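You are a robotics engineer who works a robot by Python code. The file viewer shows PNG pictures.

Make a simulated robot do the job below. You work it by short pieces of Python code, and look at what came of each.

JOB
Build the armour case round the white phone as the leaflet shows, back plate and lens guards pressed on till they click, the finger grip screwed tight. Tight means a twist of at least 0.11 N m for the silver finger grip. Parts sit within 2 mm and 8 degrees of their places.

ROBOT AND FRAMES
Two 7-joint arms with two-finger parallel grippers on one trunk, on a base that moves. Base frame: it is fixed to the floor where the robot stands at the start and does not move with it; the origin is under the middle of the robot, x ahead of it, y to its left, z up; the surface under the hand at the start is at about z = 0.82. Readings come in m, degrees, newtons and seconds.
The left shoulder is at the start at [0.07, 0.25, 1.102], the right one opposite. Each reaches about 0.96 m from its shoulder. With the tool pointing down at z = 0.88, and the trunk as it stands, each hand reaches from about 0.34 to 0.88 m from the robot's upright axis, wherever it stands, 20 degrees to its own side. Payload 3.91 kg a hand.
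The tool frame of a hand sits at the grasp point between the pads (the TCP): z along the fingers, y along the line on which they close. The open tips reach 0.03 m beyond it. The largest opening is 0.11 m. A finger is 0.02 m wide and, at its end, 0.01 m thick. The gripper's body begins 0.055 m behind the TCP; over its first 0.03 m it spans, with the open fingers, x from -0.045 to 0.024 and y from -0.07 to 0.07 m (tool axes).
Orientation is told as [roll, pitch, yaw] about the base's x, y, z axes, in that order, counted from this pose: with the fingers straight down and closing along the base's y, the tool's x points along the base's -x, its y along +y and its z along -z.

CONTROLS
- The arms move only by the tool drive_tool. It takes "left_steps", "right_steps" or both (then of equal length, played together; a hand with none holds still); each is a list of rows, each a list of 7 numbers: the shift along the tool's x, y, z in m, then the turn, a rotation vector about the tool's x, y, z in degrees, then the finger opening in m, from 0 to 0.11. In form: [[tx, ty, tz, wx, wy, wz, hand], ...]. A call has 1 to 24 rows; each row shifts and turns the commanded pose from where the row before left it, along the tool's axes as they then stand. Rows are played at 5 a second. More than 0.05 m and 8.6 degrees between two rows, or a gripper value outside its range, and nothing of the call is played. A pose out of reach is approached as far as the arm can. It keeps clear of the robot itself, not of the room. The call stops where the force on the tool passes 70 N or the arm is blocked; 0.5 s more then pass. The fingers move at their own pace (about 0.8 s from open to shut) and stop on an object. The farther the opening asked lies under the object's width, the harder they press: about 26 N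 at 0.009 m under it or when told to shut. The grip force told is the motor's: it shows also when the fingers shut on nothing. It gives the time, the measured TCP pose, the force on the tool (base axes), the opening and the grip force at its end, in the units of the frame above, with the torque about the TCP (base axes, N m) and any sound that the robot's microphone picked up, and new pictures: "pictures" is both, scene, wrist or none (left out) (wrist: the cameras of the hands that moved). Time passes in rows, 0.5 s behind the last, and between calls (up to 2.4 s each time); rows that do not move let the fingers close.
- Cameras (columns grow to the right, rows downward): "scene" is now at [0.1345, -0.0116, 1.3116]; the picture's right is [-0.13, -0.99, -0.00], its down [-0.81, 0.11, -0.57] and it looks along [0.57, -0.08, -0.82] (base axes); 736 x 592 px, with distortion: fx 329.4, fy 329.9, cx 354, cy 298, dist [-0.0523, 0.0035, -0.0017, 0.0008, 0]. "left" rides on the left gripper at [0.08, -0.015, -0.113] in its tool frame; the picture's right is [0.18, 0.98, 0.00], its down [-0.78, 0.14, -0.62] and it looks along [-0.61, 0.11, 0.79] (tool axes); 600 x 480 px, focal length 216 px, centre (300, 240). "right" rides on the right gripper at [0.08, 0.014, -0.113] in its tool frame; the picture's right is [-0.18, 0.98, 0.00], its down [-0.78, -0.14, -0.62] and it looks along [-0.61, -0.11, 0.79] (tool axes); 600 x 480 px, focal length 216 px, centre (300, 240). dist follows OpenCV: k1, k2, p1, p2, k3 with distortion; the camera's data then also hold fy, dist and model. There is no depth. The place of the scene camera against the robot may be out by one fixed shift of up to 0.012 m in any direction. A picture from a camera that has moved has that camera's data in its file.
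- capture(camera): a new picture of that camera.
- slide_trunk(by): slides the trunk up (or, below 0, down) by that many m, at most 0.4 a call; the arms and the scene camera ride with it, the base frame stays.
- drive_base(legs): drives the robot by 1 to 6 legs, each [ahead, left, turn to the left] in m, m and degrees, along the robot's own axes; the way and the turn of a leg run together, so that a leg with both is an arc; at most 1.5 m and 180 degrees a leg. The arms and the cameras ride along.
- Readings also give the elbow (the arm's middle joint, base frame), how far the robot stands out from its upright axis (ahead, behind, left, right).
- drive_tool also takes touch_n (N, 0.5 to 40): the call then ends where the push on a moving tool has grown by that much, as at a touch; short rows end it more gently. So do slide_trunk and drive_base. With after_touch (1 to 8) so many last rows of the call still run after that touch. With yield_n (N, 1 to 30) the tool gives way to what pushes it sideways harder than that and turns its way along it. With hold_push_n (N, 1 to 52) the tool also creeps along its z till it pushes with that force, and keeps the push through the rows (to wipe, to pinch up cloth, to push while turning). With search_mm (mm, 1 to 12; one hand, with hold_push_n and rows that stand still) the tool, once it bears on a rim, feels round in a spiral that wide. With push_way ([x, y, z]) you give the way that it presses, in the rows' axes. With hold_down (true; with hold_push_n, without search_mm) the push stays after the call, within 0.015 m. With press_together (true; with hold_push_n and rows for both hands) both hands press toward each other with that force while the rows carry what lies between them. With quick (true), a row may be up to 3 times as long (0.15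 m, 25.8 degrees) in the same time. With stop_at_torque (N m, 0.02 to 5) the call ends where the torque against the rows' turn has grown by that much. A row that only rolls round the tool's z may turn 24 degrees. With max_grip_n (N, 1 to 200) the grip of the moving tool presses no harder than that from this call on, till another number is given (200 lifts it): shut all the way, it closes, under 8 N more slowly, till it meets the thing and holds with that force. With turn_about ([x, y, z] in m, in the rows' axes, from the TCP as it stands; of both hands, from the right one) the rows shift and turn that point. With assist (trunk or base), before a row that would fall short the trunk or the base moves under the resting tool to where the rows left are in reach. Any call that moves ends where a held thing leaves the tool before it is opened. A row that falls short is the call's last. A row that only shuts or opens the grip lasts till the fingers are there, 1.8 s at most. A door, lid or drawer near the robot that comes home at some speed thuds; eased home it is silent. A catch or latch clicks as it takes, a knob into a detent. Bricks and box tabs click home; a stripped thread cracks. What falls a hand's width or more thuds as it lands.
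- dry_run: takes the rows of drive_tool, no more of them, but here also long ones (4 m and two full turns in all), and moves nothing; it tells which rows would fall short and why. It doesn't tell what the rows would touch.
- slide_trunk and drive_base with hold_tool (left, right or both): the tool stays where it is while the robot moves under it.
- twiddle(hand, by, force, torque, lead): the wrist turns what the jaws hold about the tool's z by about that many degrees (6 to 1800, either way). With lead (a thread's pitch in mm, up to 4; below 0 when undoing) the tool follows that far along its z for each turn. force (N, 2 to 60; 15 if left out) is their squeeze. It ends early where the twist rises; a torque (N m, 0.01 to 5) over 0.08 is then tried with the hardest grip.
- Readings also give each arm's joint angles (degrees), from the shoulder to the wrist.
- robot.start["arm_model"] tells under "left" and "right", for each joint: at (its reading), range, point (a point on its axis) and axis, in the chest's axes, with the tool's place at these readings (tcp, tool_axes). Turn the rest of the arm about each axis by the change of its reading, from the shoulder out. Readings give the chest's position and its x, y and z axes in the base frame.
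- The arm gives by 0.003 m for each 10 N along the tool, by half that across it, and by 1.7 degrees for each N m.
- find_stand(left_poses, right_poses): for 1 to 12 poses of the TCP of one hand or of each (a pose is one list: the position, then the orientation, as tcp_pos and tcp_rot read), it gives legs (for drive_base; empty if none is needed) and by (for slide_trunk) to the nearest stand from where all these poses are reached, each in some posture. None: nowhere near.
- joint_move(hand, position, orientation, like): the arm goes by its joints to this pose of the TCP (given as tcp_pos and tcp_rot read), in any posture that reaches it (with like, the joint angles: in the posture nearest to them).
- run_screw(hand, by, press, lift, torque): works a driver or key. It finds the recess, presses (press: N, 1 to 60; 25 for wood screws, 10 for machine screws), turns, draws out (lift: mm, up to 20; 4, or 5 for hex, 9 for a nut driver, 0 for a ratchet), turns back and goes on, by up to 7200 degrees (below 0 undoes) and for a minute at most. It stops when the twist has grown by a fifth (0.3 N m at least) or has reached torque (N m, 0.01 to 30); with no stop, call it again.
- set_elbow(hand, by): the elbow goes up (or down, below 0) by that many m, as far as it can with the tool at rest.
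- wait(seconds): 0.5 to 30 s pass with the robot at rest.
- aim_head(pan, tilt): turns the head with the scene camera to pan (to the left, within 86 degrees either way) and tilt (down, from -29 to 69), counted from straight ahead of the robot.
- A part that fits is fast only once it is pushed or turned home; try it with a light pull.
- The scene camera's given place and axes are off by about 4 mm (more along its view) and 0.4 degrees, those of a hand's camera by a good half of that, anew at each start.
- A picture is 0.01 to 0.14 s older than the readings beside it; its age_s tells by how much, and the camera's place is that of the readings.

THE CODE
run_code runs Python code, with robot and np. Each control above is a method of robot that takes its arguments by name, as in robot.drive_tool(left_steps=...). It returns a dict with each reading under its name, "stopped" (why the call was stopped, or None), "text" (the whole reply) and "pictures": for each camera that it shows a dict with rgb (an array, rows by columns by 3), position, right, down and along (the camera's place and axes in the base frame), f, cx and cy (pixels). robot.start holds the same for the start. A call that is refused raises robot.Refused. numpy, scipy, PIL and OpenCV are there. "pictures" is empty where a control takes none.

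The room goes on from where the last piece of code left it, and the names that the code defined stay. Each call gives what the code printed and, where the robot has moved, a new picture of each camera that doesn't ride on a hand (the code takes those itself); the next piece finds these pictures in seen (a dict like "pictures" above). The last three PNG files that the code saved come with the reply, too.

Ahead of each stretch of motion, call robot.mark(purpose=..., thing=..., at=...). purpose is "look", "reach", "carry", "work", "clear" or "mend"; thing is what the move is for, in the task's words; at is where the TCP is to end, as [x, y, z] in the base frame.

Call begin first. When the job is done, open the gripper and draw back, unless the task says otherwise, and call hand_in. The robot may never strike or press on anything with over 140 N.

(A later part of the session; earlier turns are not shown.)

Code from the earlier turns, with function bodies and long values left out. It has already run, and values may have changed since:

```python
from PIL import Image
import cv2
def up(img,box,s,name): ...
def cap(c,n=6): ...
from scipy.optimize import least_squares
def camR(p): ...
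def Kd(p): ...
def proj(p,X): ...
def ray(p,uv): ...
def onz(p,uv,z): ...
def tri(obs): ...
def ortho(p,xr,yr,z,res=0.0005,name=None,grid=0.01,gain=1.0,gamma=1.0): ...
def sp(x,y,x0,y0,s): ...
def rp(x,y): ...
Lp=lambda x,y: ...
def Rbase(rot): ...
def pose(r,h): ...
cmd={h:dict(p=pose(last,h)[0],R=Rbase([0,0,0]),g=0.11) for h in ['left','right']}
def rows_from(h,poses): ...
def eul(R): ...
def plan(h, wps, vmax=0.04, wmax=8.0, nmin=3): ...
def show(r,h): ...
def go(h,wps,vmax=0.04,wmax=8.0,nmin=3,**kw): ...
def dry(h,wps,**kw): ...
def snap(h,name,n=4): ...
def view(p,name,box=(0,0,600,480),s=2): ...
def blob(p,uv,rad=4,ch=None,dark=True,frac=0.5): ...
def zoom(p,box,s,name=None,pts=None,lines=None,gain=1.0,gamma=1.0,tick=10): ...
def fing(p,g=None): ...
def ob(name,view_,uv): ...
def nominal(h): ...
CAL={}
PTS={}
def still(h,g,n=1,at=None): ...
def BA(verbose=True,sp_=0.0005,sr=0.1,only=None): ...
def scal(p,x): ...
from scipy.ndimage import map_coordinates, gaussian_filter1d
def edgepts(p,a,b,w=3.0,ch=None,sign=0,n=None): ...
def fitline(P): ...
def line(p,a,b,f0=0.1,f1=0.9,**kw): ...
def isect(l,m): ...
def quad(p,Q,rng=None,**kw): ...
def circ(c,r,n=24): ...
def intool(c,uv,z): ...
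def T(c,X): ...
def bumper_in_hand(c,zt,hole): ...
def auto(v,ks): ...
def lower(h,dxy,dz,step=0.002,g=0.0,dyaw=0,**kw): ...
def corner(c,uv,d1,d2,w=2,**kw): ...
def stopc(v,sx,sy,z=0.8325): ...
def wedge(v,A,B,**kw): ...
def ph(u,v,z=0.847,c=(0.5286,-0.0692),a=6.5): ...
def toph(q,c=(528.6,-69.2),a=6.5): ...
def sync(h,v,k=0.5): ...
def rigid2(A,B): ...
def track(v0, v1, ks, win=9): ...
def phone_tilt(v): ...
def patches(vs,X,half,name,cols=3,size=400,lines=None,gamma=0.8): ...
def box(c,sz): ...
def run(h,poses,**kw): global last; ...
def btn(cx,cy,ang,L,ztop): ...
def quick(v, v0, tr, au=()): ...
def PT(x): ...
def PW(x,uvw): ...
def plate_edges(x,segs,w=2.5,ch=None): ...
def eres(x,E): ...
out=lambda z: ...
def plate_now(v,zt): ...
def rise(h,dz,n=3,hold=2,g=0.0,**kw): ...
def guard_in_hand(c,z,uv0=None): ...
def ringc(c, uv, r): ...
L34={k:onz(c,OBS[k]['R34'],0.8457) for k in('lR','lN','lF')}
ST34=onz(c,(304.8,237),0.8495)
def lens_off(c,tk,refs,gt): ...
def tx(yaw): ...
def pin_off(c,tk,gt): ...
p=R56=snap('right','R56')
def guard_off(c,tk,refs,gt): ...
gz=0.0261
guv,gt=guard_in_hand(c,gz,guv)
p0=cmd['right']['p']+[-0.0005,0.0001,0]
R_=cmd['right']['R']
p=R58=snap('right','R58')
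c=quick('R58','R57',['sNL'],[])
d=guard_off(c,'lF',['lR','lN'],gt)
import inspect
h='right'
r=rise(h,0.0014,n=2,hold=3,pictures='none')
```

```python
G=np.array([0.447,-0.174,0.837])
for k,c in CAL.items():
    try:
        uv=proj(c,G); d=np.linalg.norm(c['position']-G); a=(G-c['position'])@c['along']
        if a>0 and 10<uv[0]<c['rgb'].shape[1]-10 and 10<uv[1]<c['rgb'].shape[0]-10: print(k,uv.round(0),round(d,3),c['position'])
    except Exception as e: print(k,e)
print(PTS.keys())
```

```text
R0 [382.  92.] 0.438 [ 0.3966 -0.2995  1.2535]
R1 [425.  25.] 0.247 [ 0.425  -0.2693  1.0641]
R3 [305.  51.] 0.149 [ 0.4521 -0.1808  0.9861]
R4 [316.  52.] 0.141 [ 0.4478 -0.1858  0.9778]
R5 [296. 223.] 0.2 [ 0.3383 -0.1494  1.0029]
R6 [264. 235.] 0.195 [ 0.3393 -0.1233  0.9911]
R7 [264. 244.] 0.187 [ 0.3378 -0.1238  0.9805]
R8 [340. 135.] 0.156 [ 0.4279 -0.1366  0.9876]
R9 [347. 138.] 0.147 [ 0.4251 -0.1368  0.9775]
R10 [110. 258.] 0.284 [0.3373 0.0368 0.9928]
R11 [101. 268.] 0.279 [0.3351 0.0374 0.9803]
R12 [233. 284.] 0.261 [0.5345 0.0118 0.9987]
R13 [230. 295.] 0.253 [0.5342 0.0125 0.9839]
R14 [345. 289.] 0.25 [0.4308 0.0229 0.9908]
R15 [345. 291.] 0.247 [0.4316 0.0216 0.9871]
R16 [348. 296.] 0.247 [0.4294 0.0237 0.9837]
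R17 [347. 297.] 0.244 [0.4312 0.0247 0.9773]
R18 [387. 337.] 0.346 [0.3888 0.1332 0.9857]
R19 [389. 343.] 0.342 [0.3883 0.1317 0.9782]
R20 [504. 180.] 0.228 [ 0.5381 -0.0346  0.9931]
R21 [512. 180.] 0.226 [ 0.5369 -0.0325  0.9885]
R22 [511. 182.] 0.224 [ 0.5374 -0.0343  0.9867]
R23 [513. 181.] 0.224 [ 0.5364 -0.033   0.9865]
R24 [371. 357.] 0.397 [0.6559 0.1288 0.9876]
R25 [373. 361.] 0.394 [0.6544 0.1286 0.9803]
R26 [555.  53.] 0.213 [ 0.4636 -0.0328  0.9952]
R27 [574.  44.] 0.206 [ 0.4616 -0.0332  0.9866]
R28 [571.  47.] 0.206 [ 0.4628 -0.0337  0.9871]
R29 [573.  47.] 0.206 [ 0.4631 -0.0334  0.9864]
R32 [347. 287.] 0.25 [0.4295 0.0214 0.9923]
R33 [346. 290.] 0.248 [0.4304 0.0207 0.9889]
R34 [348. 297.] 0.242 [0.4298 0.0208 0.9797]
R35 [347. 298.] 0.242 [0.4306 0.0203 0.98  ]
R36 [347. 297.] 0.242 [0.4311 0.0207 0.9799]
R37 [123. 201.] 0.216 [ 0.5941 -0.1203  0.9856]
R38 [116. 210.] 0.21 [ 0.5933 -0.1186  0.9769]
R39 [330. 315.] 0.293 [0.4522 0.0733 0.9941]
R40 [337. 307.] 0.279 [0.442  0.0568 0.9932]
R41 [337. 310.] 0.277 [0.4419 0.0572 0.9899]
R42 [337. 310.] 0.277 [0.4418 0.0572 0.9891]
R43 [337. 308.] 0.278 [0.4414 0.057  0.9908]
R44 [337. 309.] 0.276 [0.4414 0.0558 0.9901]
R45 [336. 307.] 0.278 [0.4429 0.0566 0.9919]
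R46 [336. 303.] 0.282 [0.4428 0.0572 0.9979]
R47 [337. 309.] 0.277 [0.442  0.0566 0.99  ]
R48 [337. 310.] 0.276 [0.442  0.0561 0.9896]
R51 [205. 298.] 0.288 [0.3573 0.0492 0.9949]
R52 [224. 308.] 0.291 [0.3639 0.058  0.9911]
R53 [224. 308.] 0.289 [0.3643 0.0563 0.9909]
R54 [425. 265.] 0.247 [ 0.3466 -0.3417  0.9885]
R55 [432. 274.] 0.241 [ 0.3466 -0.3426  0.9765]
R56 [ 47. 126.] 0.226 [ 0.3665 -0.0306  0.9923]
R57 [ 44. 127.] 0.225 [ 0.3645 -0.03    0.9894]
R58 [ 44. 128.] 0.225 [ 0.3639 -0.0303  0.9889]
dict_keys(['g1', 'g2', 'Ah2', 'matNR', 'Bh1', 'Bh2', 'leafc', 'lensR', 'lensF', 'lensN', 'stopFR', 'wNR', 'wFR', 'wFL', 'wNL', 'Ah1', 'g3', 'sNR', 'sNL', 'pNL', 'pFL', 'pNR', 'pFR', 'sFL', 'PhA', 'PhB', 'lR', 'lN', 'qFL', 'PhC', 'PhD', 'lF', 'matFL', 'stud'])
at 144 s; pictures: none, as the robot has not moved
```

```python
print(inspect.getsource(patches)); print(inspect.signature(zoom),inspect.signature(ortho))
def mosaic(views,X,half,s,name,cols=3,lines=None,gamma=1.0):
    ims=[]
    for v in views:
        c=CAL[v]; u=proj(c,X); x0=int(np.clip(round(u[0])-half,0,600-2*half)); y0=int(np.clip(round(u[1])-half,0,480-2*half))
        im=cv2.resize(np.ascontiguousarray(c['rgb'][y0:y0+2*half,x0:x0+2*half]),None,fx=s,fy=s,interpolation=cv2.INTER_CUBIC)
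        im=(255*(np.clip(im,0,255)/255.)**gamma).astype(np.uint8).copy()
        for l in (lines or []):
            q=((proj(c,l)-[x0,y0]+0.5)*s-0.5)*16
            cv2.polylines(im,[q.astype(np.int32)],False,(0,255,0),1,cv2.LINE_AA,4)
        cv2.putText(im,'%s %d,%d'%(v,x0,y0),(4,14),0,0.5,(255,0,0),1); ims.append(im)
    while len(ims)%cols: ims.append(0*ims[0])
    Image.fromarray(np.vstack([np.hstack(ims[i:i+cols]) for i in range(0,len(ims),cols)])).save(name)
mosaic(['R3','R4','R8','R9','R5','R7','R20','R37','R55'],G,42,6,'a.png')
```

```text
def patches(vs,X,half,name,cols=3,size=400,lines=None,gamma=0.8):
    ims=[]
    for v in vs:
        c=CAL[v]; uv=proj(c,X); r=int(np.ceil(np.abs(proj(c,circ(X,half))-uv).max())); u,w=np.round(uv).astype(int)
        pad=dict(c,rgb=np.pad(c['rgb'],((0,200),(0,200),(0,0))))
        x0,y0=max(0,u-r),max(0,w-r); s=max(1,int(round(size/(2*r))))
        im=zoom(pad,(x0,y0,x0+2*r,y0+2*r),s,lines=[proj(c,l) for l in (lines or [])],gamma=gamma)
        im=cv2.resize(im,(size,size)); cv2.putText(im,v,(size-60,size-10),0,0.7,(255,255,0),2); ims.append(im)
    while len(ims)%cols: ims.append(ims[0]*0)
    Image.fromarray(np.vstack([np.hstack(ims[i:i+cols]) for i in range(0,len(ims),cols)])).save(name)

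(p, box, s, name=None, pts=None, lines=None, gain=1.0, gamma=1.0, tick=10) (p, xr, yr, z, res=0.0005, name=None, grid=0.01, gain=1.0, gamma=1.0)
at 144 s; pictures: a.png
```

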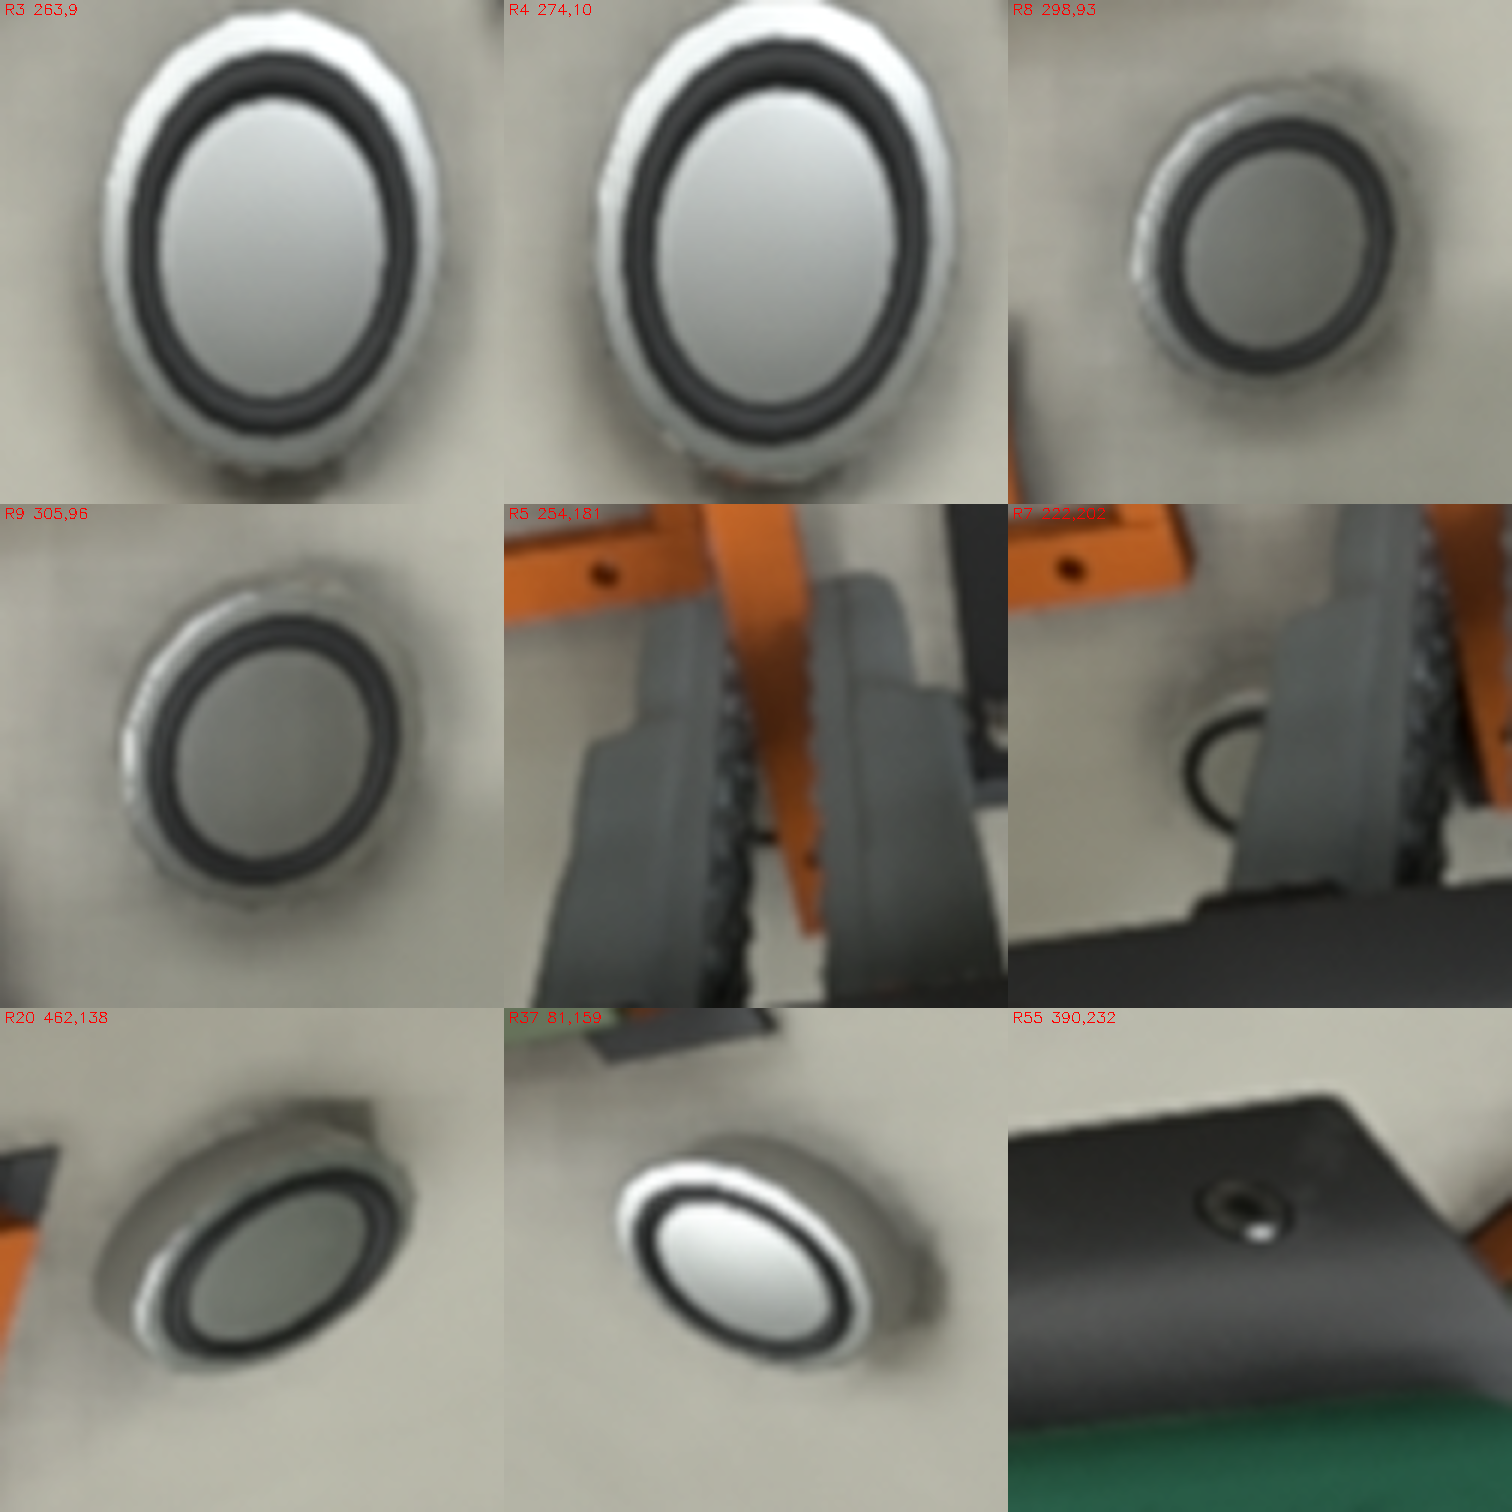

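```python
def ring_pts(c,X,r0=0.0115,w=0.004,n=48):
    g=c['rgb'].astype(float).mean(2); out=[]; rs=np.linspace(r0-w,r0+w,81)
    for a in np.linspace(0,2*np.pi,n,endpoint=False):
        P=X+rs[:,None]*[np.cos(a),np.sin(a),0]; q=proj(c,P); v=gaussian_filter1d(map_coordinates(g,[q[:,1],q[:,0]],order=1),2)
        i=np.argmin(v); top=min(v[:i+1].max(),v[i:].max())
        if top-v[i]<15: continue
        th=(top+v[i])/2; lo=hi=i
        while lo>0 and v[lo]<th: lo-=1
        while hi<80 and v[hi]<th: hi+=1
        out.append((q[lo]+q[hi])/2)
    return np.array(out)
def fitc(P):
    s=least_squares(lambda x:(np.linalg.norm(P[:,:2]-x[:2],axis=1)-x[2])*1000,[*P[:,:2].mean(0),0.011],loss='soft_l1',f_scale=0.2); return s.x,np.std(s.fun)
uv0={'R3':(263+272/6,9+245/6),'R4':(274+270/6,10+245/6),'R8':(298+268/6,93+246/6),'R9':(305+272/6,96+246/6),'R20':(462+280/6,138+256/6),'R37':(81+240/6,159+262/6)}
G,e=tri([(CAL[v],np.array(u)-0.5) for v,u in uv0.items()]); print(G,e)
vs=['R1','R3','R4','R8','R9','R10','R20','R21','R26','R37','R38','R56','R57','R58']
for it in range(2):
    RP={v:ring_pts(CAL[v],G) for v in vs}
    def res(x): return np.concatenate([(np.linalg.norm(onz(CAL[v],RP[v],x[2])[:,:2]-x[:2],axis=1)-x[3])*1000 for v in vs if len(RP[v])>8])
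    s=least_squares(res,[*G,0.0115],loss='soft_l1',f_scale=0.3); G=s.x[:3]; print(s.x)
for v in vs:
    if len(RP[v])>8:
        x,sd=fitc(onz(CAL[v],RP[v],G[2])); print(v,len(RP[v]),((x[:2]-G[:2])*1000).round(2),round(x[2]*1000,2),round(sd,2))
mosaic(['R3','R8','R10','R20','R26','R37','R56','R58','R1'],G,42,6,'a.png',lines=[circ(G,s.x[3],48),circ(G-[0,0,0.0005],0.015,48),circ([G[0],G[1],0.8315],0.015,48)])
```

```text
[ 0.448  -0.1729  0.8408] [array([0.45, 1.77]), array([1.1 , 1.61]), array([-0.31,  0.97]), array([-0.6 ,  0.99]), array([-1.72,  0.59]), array([-0.94, -0.12])]
[ 0.4478 -0.1733  0.8409  0.0109]
[ 0.4478 -0.1733  0.8409  0.0109]
R1 39 [ 0.07 -0.04] 10.91 0.04
R3 48 [0.12 0.08] 10.9 0.03
R4 48 [ 0.02 -0.08] 10.89 0.03
R8 48 [0.22 0.14] 10.89 0.06
R9 48 [0.53 0.04] 10.86 0.04
R10 48 [-0.21  0.23] 10.73 0.15
R20 48 [-0.06 -0.38] 10.91 0.07
R21 48 [-0.23 -0.55] 10.92 0.07
R26 48 [-0.07 -0.47] 10.93 0.15
R37 48 [ 0.5 -0.5] 10.94 0.07
R38 48 [-1.41  0.38] 11.04 0.09
R56 48 [-0.32  0.29] 10.9 0.07
R57 48 [0.13 0.37] 10.91 0.06
R58 48 [-0.21  0.34] 10.89 0.07
at 144 s; pictures: a.png
```

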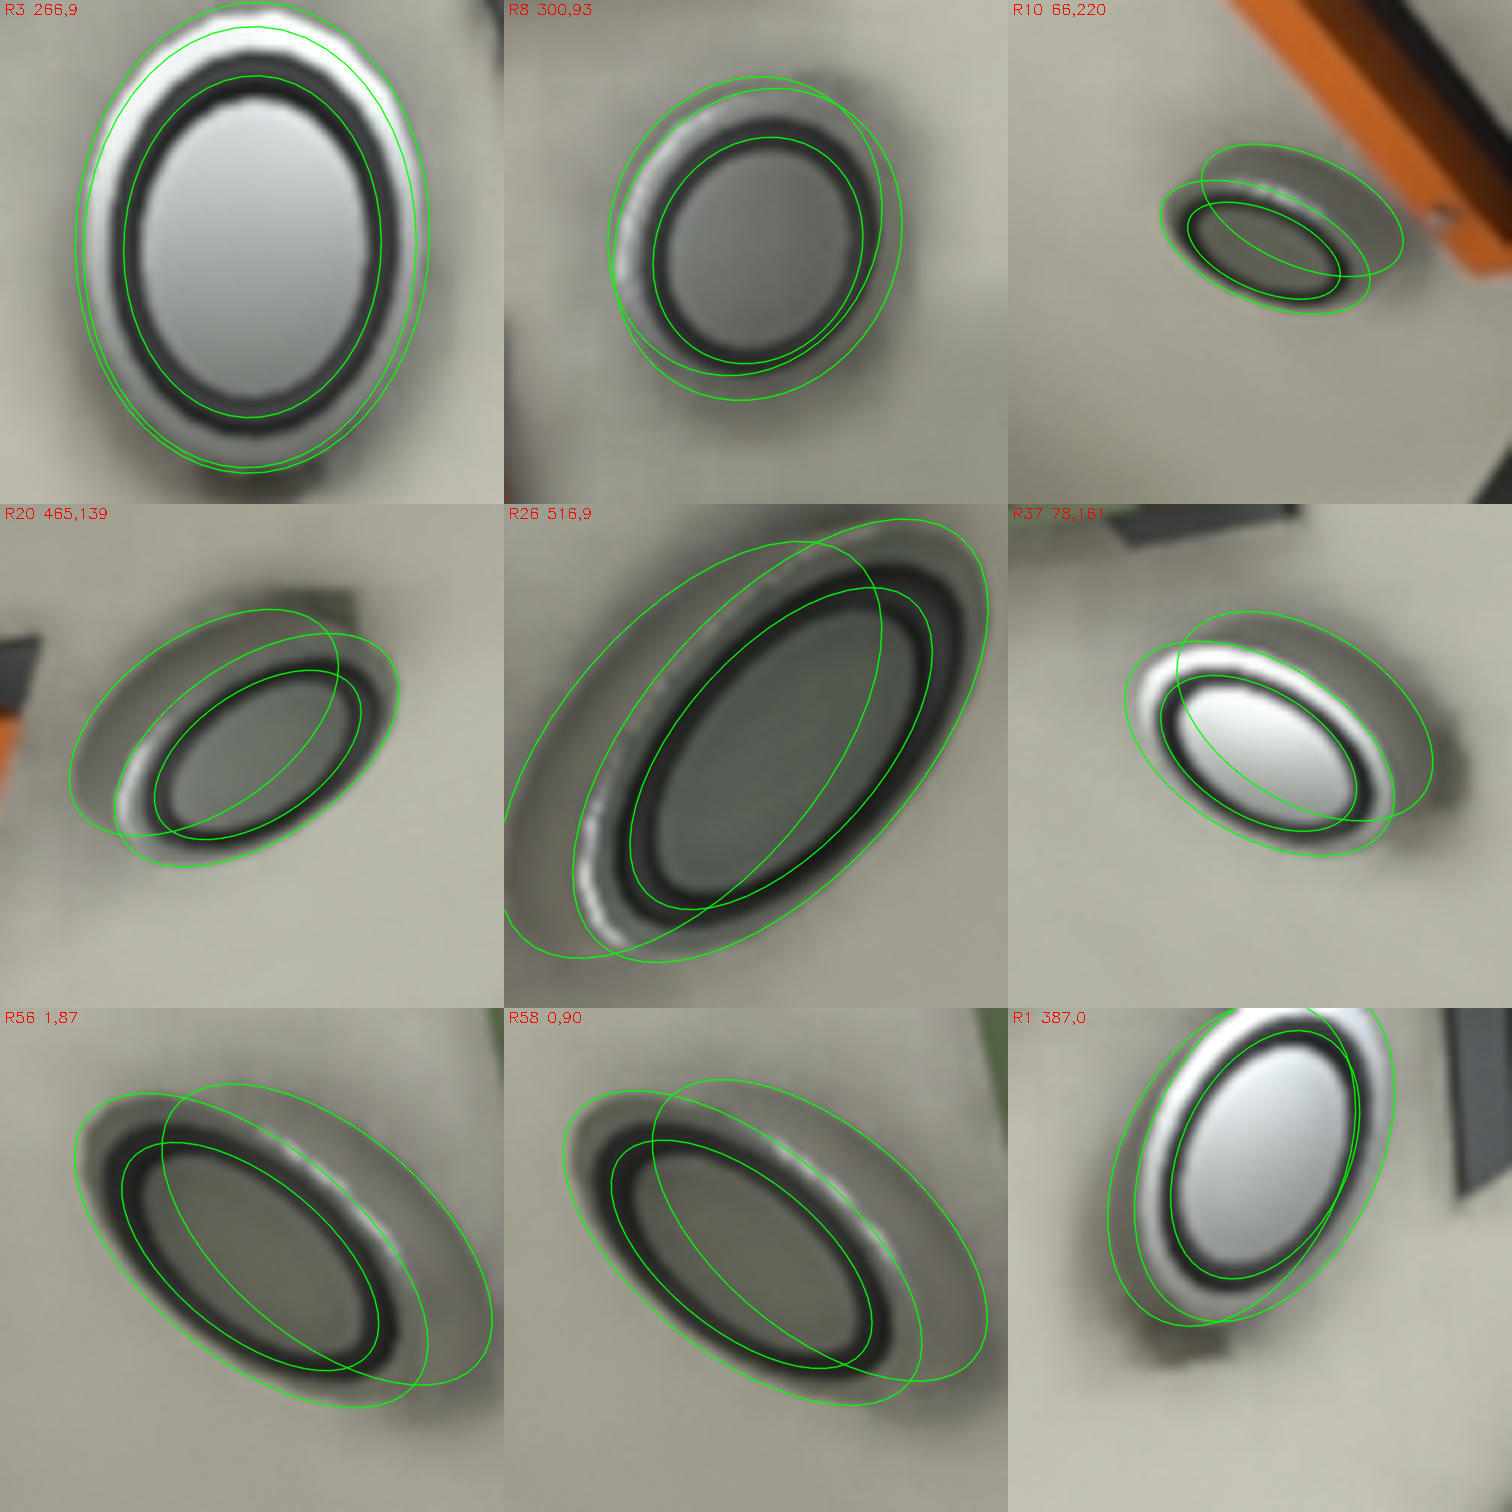

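```python
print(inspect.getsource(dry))
GR=G.copy()
p=cmd[h]['p'].copy()
g0=cmd[h]['g']; cmd[h]['g']=0.021
wps=[(p+[0,0,0.014],30,0.021),(p+[0,-0.02,0.028],34,0.026),([GR[0],GR[1]+0.02,0.900],64,0.040),([GR[0],GR[1],0.881],68,0.040)]
ps=plan(h,wps,vmax=0.03)
cmd[h]['g']=g0
for q in ps: print(q[0],eul(q[1]).round(1),round(q[2],4))
ST=ST34+[0.0007,0,0]; print(ST34,PTS['stud'])
d=dry(h,ps+[(np.array([GR[0],GR[1],0.8645]),Rbase([0,0,68]),0.04),(np.array([ST[0],ST[1],0.89]),Rbase([0,0,68]),0.04)]); print(d)
```

```text
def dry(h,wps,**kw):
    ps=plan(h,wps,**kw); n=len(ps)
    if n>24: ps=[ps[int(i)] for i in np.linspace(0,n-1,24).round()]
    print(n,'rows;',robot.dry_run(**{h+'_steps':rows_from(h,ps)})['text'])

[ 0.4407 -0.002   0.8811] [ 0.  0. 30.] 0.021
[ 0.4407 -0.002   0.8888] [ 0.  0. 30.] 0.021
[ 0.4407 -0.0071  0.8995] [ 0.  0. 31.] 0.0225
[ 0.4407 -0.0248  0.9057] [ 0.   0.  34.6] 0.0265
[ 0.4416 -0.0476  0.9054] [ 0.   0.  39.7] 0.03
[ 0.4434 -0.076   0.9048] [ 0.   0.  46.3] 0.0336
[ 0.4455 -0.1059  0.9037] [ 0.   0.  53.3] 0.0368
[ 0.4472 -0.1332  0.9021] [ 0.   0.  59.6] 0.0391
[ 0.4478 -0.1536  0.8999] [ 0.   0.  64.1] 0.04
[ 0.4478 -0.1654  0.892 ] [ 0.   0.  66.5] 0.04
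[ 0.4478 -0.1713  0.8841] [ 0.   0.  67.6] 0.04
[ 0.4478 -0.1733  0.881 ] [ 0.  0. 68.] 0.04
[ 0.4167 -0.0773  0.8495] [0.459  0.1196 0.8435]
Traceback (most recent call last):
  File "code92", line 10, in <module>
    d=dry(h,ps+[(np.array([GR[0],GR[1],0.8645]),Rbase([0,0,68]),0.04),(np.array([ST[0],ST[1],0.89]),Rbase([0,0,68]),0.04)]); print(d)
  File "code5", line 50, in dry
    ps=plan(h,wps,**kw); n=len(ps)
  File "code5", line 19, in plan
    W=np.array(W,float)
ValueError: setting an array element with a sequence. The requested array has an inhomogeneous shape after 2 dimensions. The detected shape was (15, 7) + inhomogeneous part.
at 144 s; pictures: none, as the robot has not moved
```

```python
dry(h,wps+[([GR[0],GR[1],0.8645],68,0.04),([ST[0],ST[1],0.89],68,0.04)],vmax=0.03)
dry(h,wps+[([GR[0],GR[1],0.8645],68,0.04),([ST[0],ST[1],0.88],68,0.04),([ST[0],ST[1],0.88],-220,0.04)],vmax=0.03)
print(cmd[h])
mosaic(['R34','R37','R39','R51','R56','R58'],ST,24,10,'a.png')
```

```text
18 rows; every row is in reach
79 rows; every row is in reach
{'p': array([ 0.4407, -0.002 ,  0.8777]), 'R': array([[-0.866, -0.5  ,  0.   ],
       [-0.5  ,  0.866,  0.   ],
       [ 0.   ,  0.   , -1.   ]]), 'g': 0.0}
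at 144 s; pictures: scene, a.png
```

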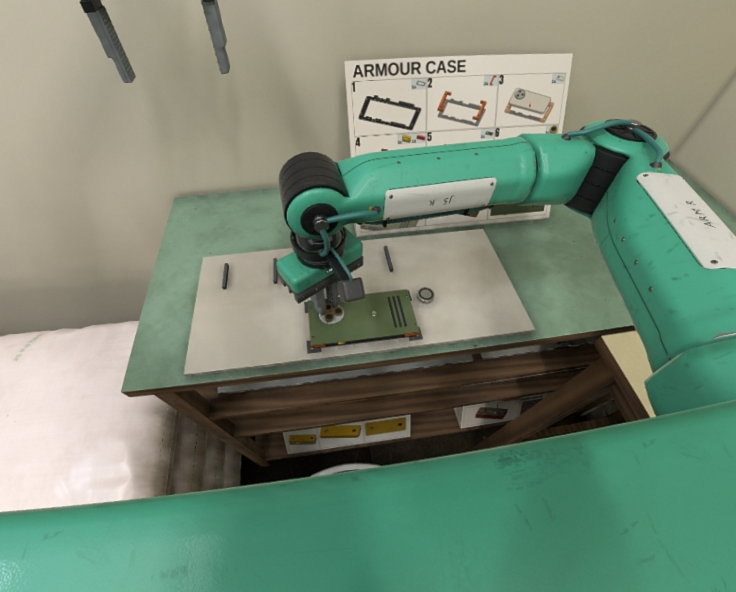

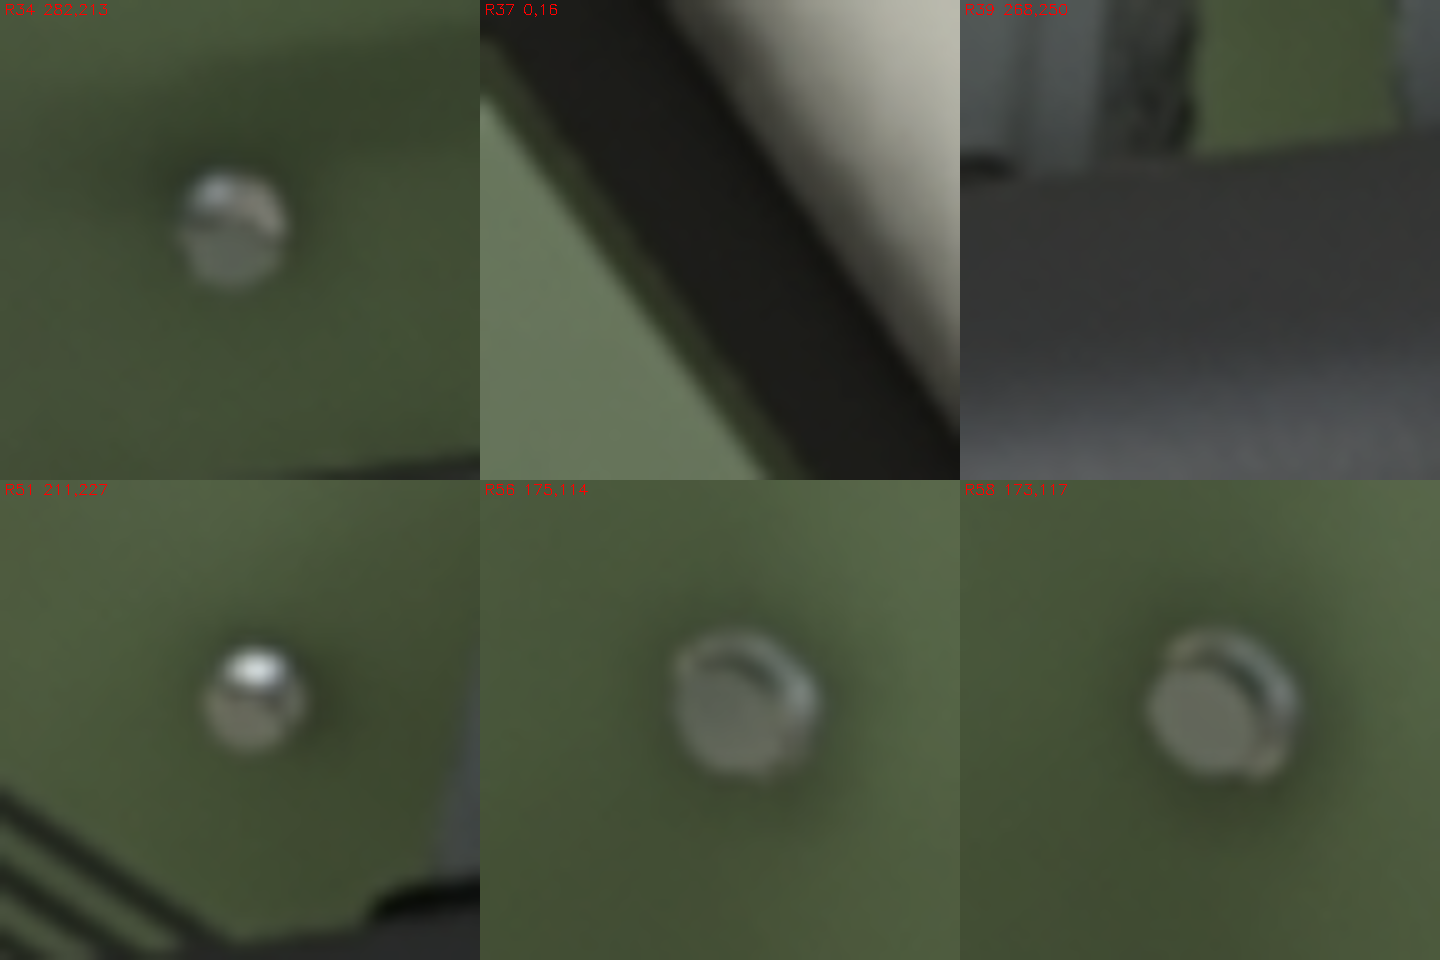

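```python
p=cmd[h]['p'].copy(); R=cmd[h]['R']
robot.mark(purpose='clear',thing='third lens guard',at=list(p-[0,0,0.0004]))
r=run(h,[(p-[0,0,0.0004],R,0.021)]*2,pictures='none')
if r['right_finger_gap']>0.018:
    robot.mark(purpose='reach',thing='silver finger grip',at=[GR[0],GR[1],0.8645])
    r=go(h,wps,vmax=0.03,pictures='none')
    p=snap('right','R59'); view(p,'a.png')
```

```text
t 144.4 stop: None | pos [0.4395, -0.0049, 0.8768] rot [-0.1, -0.4, 29.9] F [0.2, 0.6, -0.1] M [0.0, -0.03, 0.0] gap 0.0209 grip 0.1 q [85.1, 21.0, -89.0, 116.5, -95.0, 91.3, -114.5]
   right joints allow a turn about the tool's z of : [290.0, -50.0]
   cmd [ 0.4407 -0.002   0.8773] [ 0.  0. 30.]
t 147.5 stop: None | pos [0.4472, -0.1763, 0.8806] rot [-0.3, 0.1, 67.8] F [0.0, 0.5, 0.4] M [0.01, 0.02, 0.0] gap 0.0409 grip 0.0 q [84.1, 48.1, -87.1, 127.1, -94.5, 91.4, -169.0]
   right joints allow a turn about the tool's z of : [340.0, 0.0]
   cmd [ 0.4478 -0.1733  0.881 ] [ 0.  0. 68.]
R59 cam in tool [ 0.0794  0.0151 -0.1124] in cmd [ 0.0822  0.0155 -0.1121] [-27.634  -33.1517  96.0693]
at 147 s; pictures: scene, a.png
```

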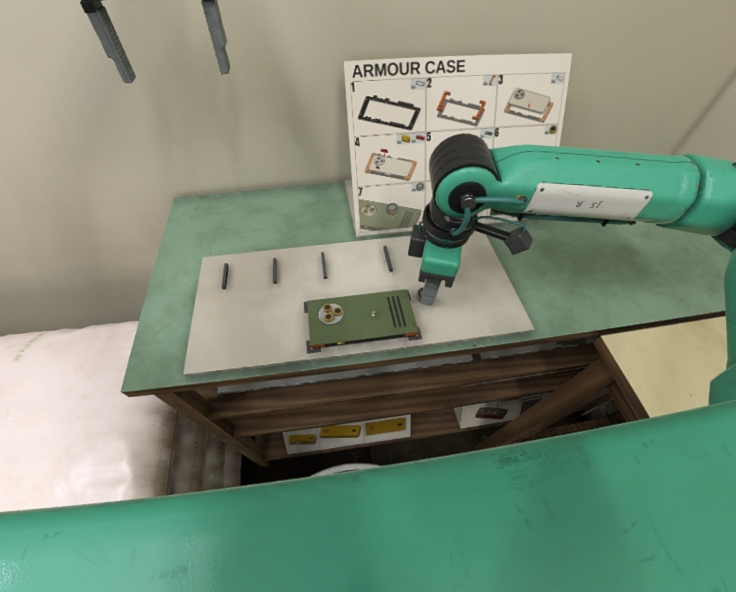

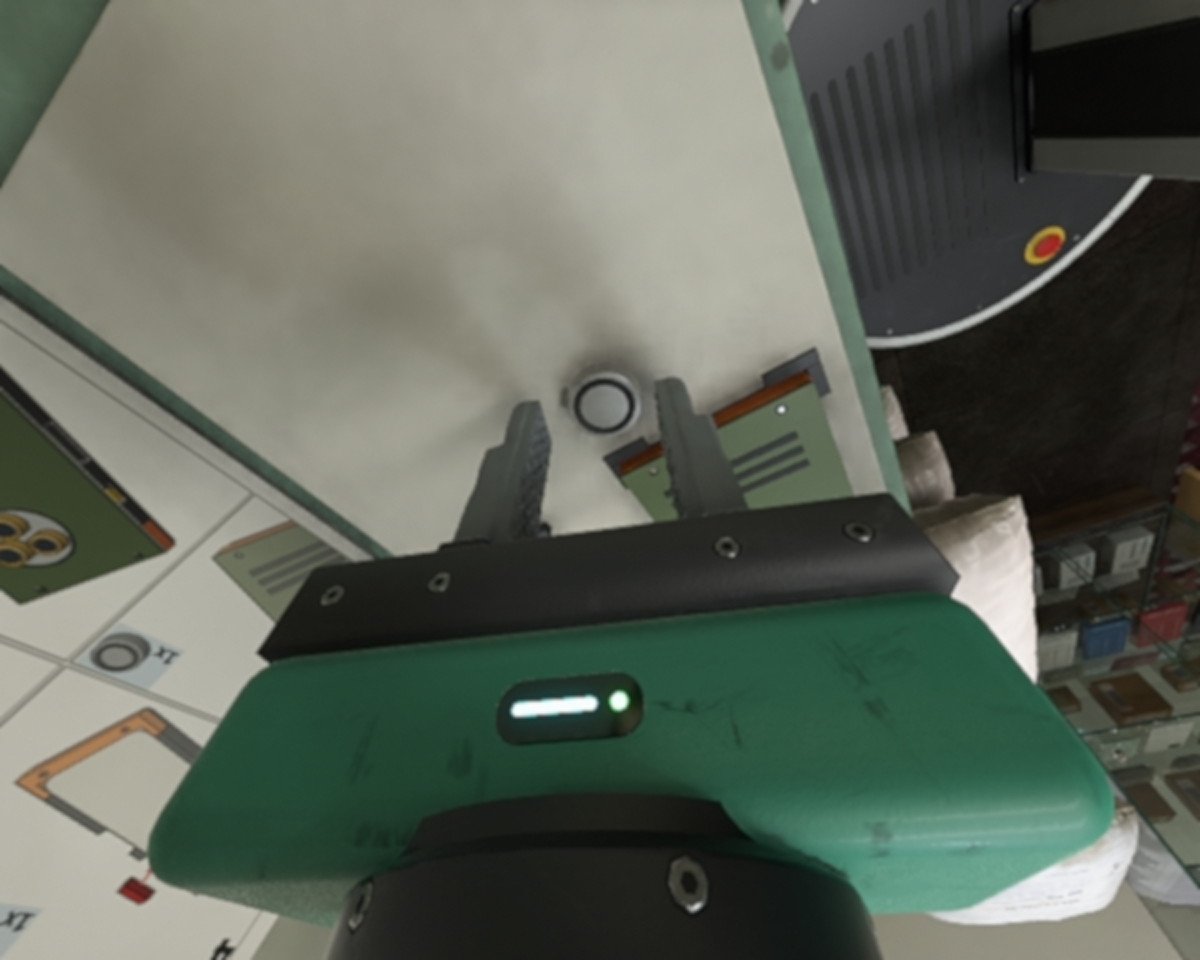

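```python
c=quick('R59','R58',[],[])
def disc_in_tool(c,X0):
    X=X0.copy()
    for i in range(3):
        q=ring_pts(c,X,0.0109); x,sd=fitc(onz(c,q,X[2])); X=np.array([x[0],x[1],X[2]])
    return X,x[2],sd,len(q),c['R'].T@(X-c['tcp'])
print(disc_in_tool(c,GR), GR)
zoom(c,(250,160,430,270),7,'a.png',gamma=0.9)
up(seen['scene']['rgb'],(290,275,450,365),8,'b.png')
```

```text
R59 tcp [ 0.447  -0.1758  0.8805] [-0.32  0.08 67.82] -cmd [-0.9 -2.6 -0.5] {}
(array([ 0.4474, -0.1726,  0.8409]), np.float64(0.01096455883692686), np.float64(0.06646165266457149), 48, array([-0.0032,  0.001 ,  0.0395])) [ 0.4478 -0.1733  0.8409]
at 147 s; pictures: a.png, b.png
```

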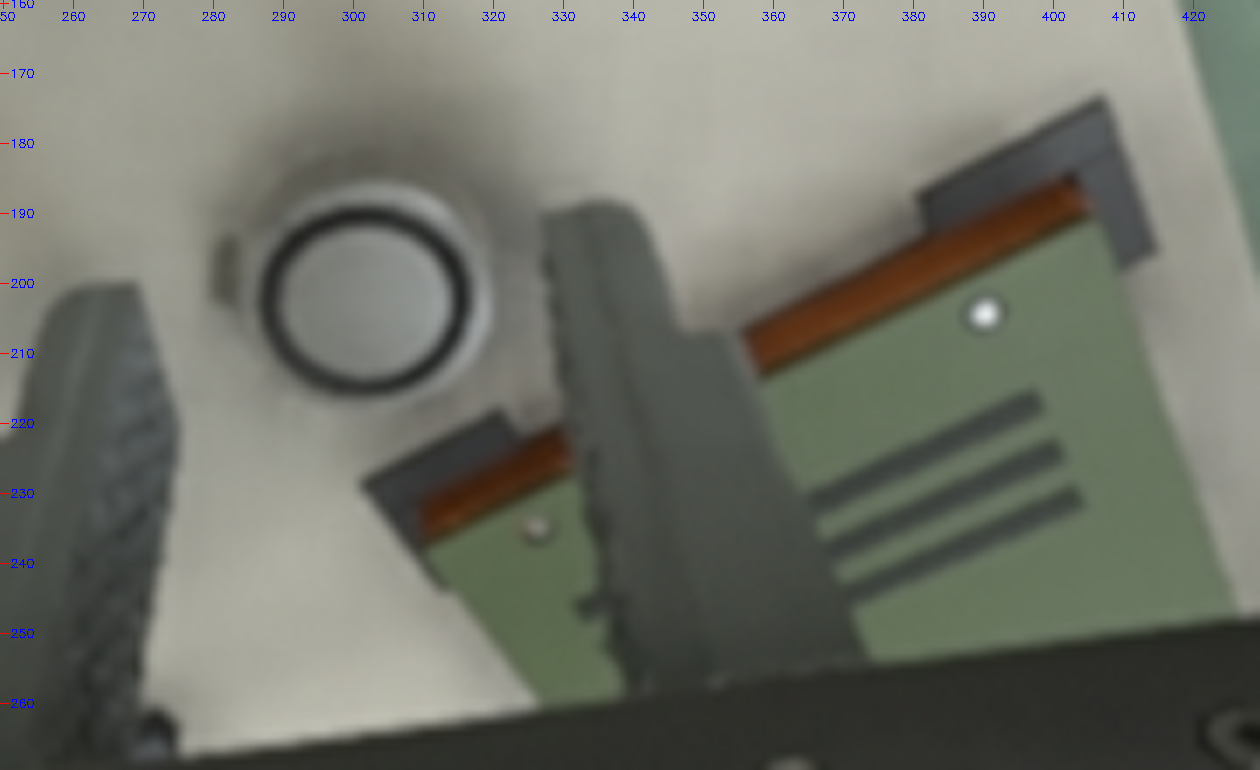

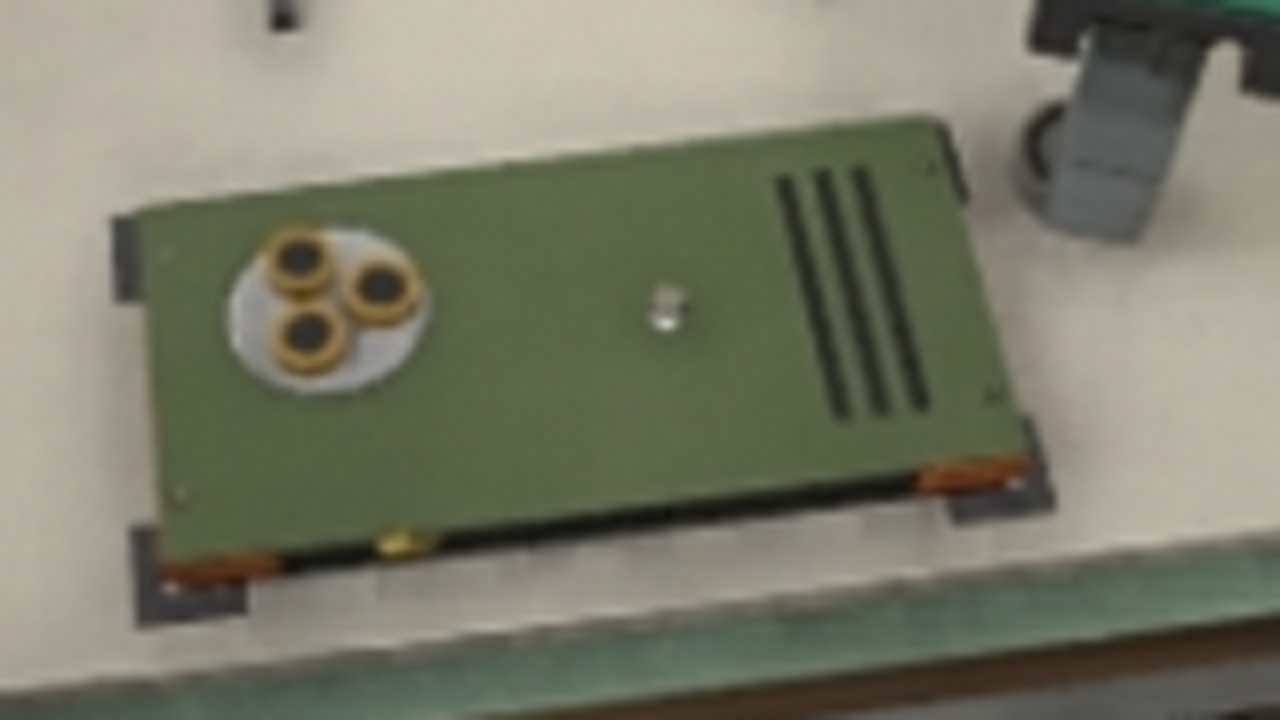

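```python
o={'R3':(310,89),'R1':(416,56),'R20':(520,156),'R37':(152,206),'R59':(282,198)}
X,e=tri([(CAL[v],u) for v,u in o.items()]); print(X,e,(X-GR)*1000)
for v,u in o.items():
    d=onz(CAL[v],u,0.835)-GR; print(v,eul(CAL[v]['R']).round(0),(d*1000).round(1),np.degrees(np.arctan2(d[1],d[0])).round(0))
ims=[]
for v in ['R1','R3','R4','R8','R20','R26','R37','R59','R56']:
    im=ortho(CAL[v],(GR[0]-0.025,GR[0]+0.025),(GR[1]-0.025,GR[1]+0.025),0.835,0.0001,None,0.05); ims.append(np.array(im)[:500,:500])
Image.fromarray(np.vstack([np.hstack(ims[i:i+3]) for i in (0,3,6)])).save('a.png')
```

```text
[ 0.4621 -0.1821  0.8327] [array([-1.46,  1.23]), array([-0.09, -0.68]), array([-0.18, -0.32]), array([-2.09, -1.46]), array([-1.51,  0.16])] [14.303  -8.7796 -8.2266]
R3 [ -0.   0. -25.] [14.2 -7.8 -5.9] -29.0
R1 [ -0.   0. -19.] [14.4 -9.7 -5.9] -34.0
R20 [  -0.    0. -180.] [15.1 -6.9 -5.9] -25.0
R37 [  0.   0. -90.] [17.1 -9.3 -5.9] -29.0
R59 [-0.  0. 68.] [12.3 -9.1 -5.9] -36.0
at 147 s; pictures: a.png
```

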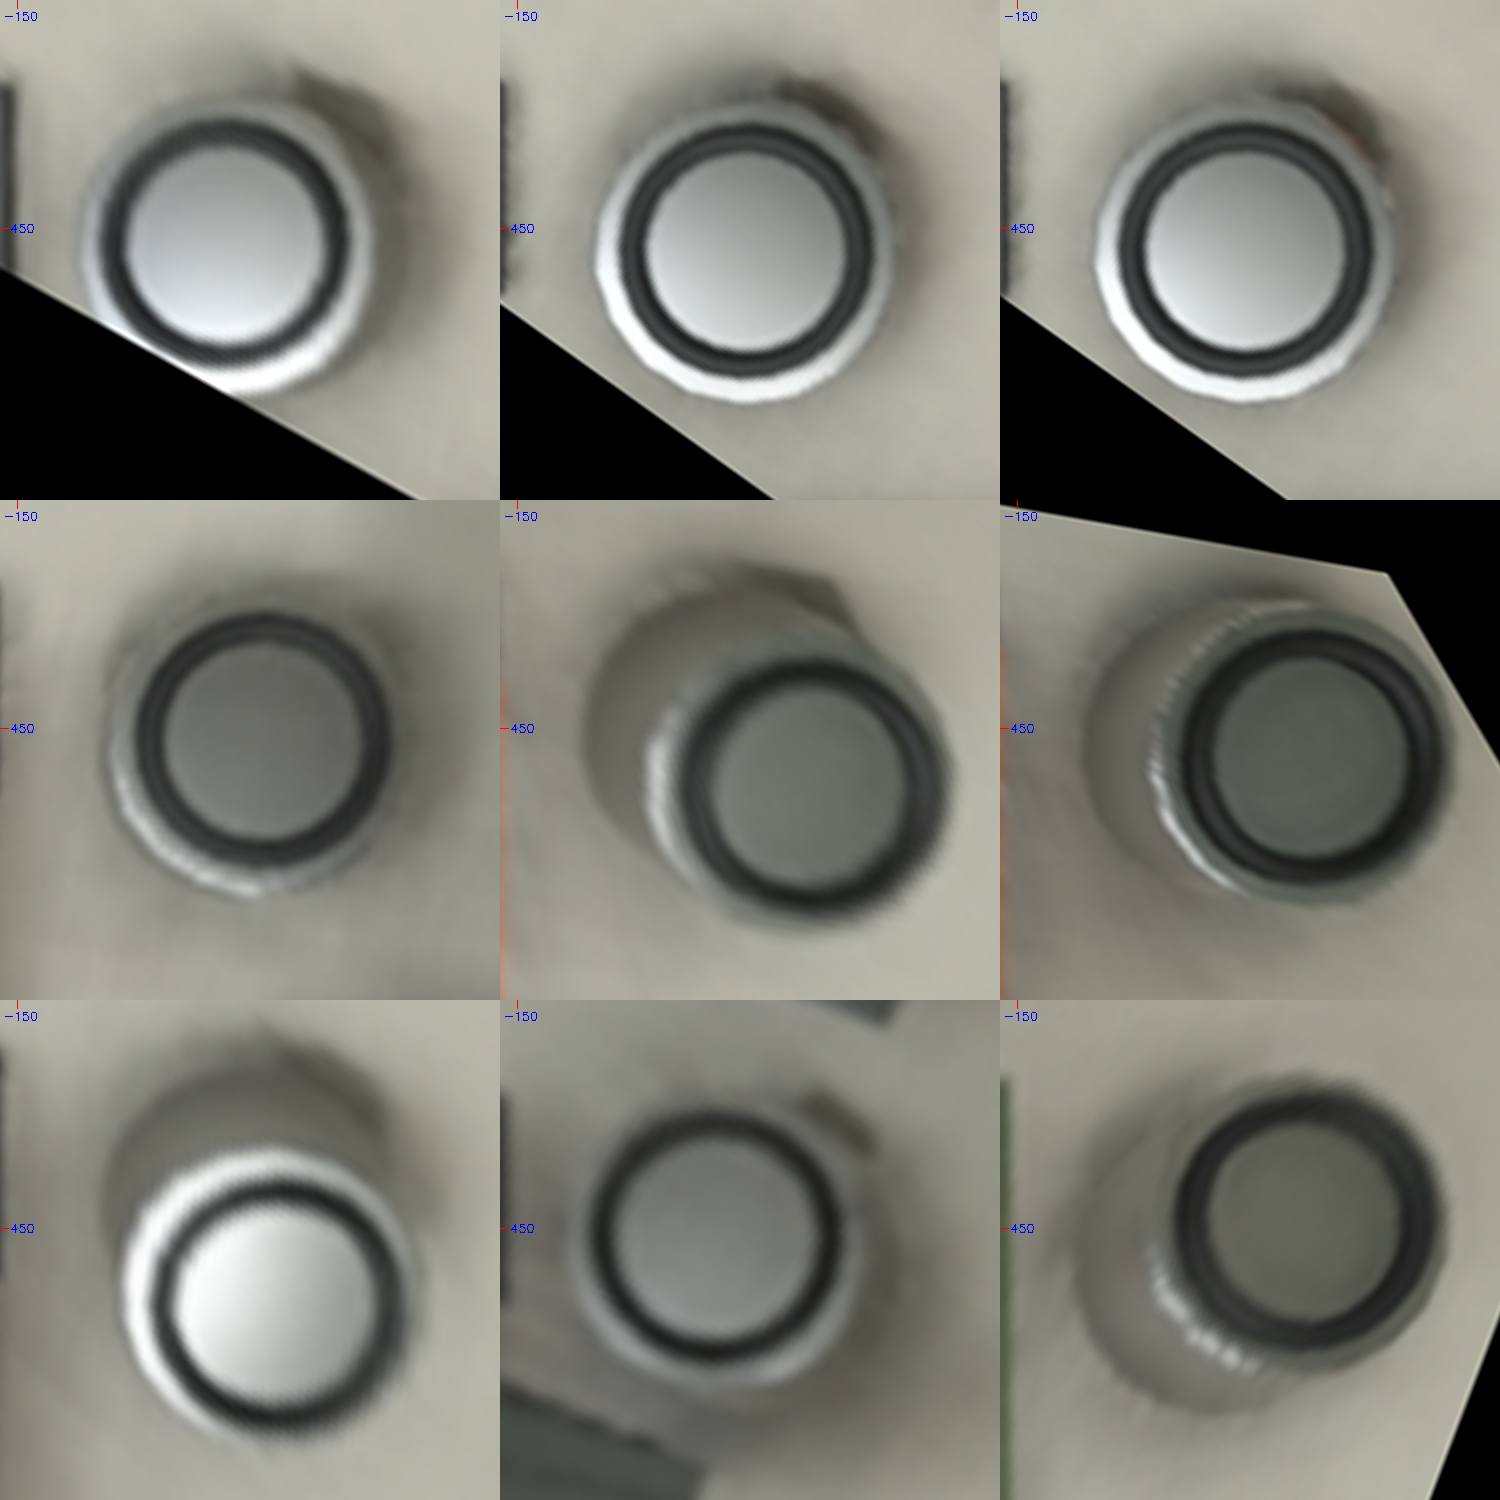

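```python
tgt=cmd[h]['p']+[0.0002,0.0024,-0.0158]
ps=plan(h,[(tgt,67,0.040)],vmax=0.012)
r=run(h,ps+[(tgt,Rbase([0,0,67]),0.040),(tgt,Rbase([0,0,67]),0.0)],max_grip_n=26,pictures='none')
p=snap('right','R60'); c=quick('R60','R58',[],[]); print(disc_in_tool(c,GR))
zoom(c,(250,160,430,270),7,'a.png',gamma=0.9)
```

```text
t 149.0 stop: None | pos [0.4479, -0.1737, 0.863] rot [-0.2, 0.2, 67.1] F [-0.1, 0.0, -0.6] M [-0.01, 0.03, 0.01] gap 0.0289 grip 26.0 q [83.6, 47.7, -89.2, 126.5, -96.2, 89.6, -168.2]
   left_mean force : [-0.01, 0.02, 0.23]
   right_mean force : [-0.13, 0.09, 0.09]
   right joints allow a turn about the tool's z of : [340.0, 0.0]
   cmd [ 0.448  -0.1709  0.8652] [ 0.  0. 67.]
R60 cam in tool [ 0.0806  0.0139 -0.1141] in cmd [ 0.0829  0.0132 -0.1121] [-27.6906 -33.2329  96.174 ]
R60 tcp [ 0.4481 -0.174   0.8637] [-0.21  0.14 67.06] -cmd [ 0.  -3.1 -1.5] {}
(array([ 0.4483, -0.1734,  0.8409]), np.float64(0.010967579458424826), np.float64(0.10110398261275008), 48, array([-0.0007,  0.0001,  0.0228]))
at 149 s; pictures: scene, a.png
```

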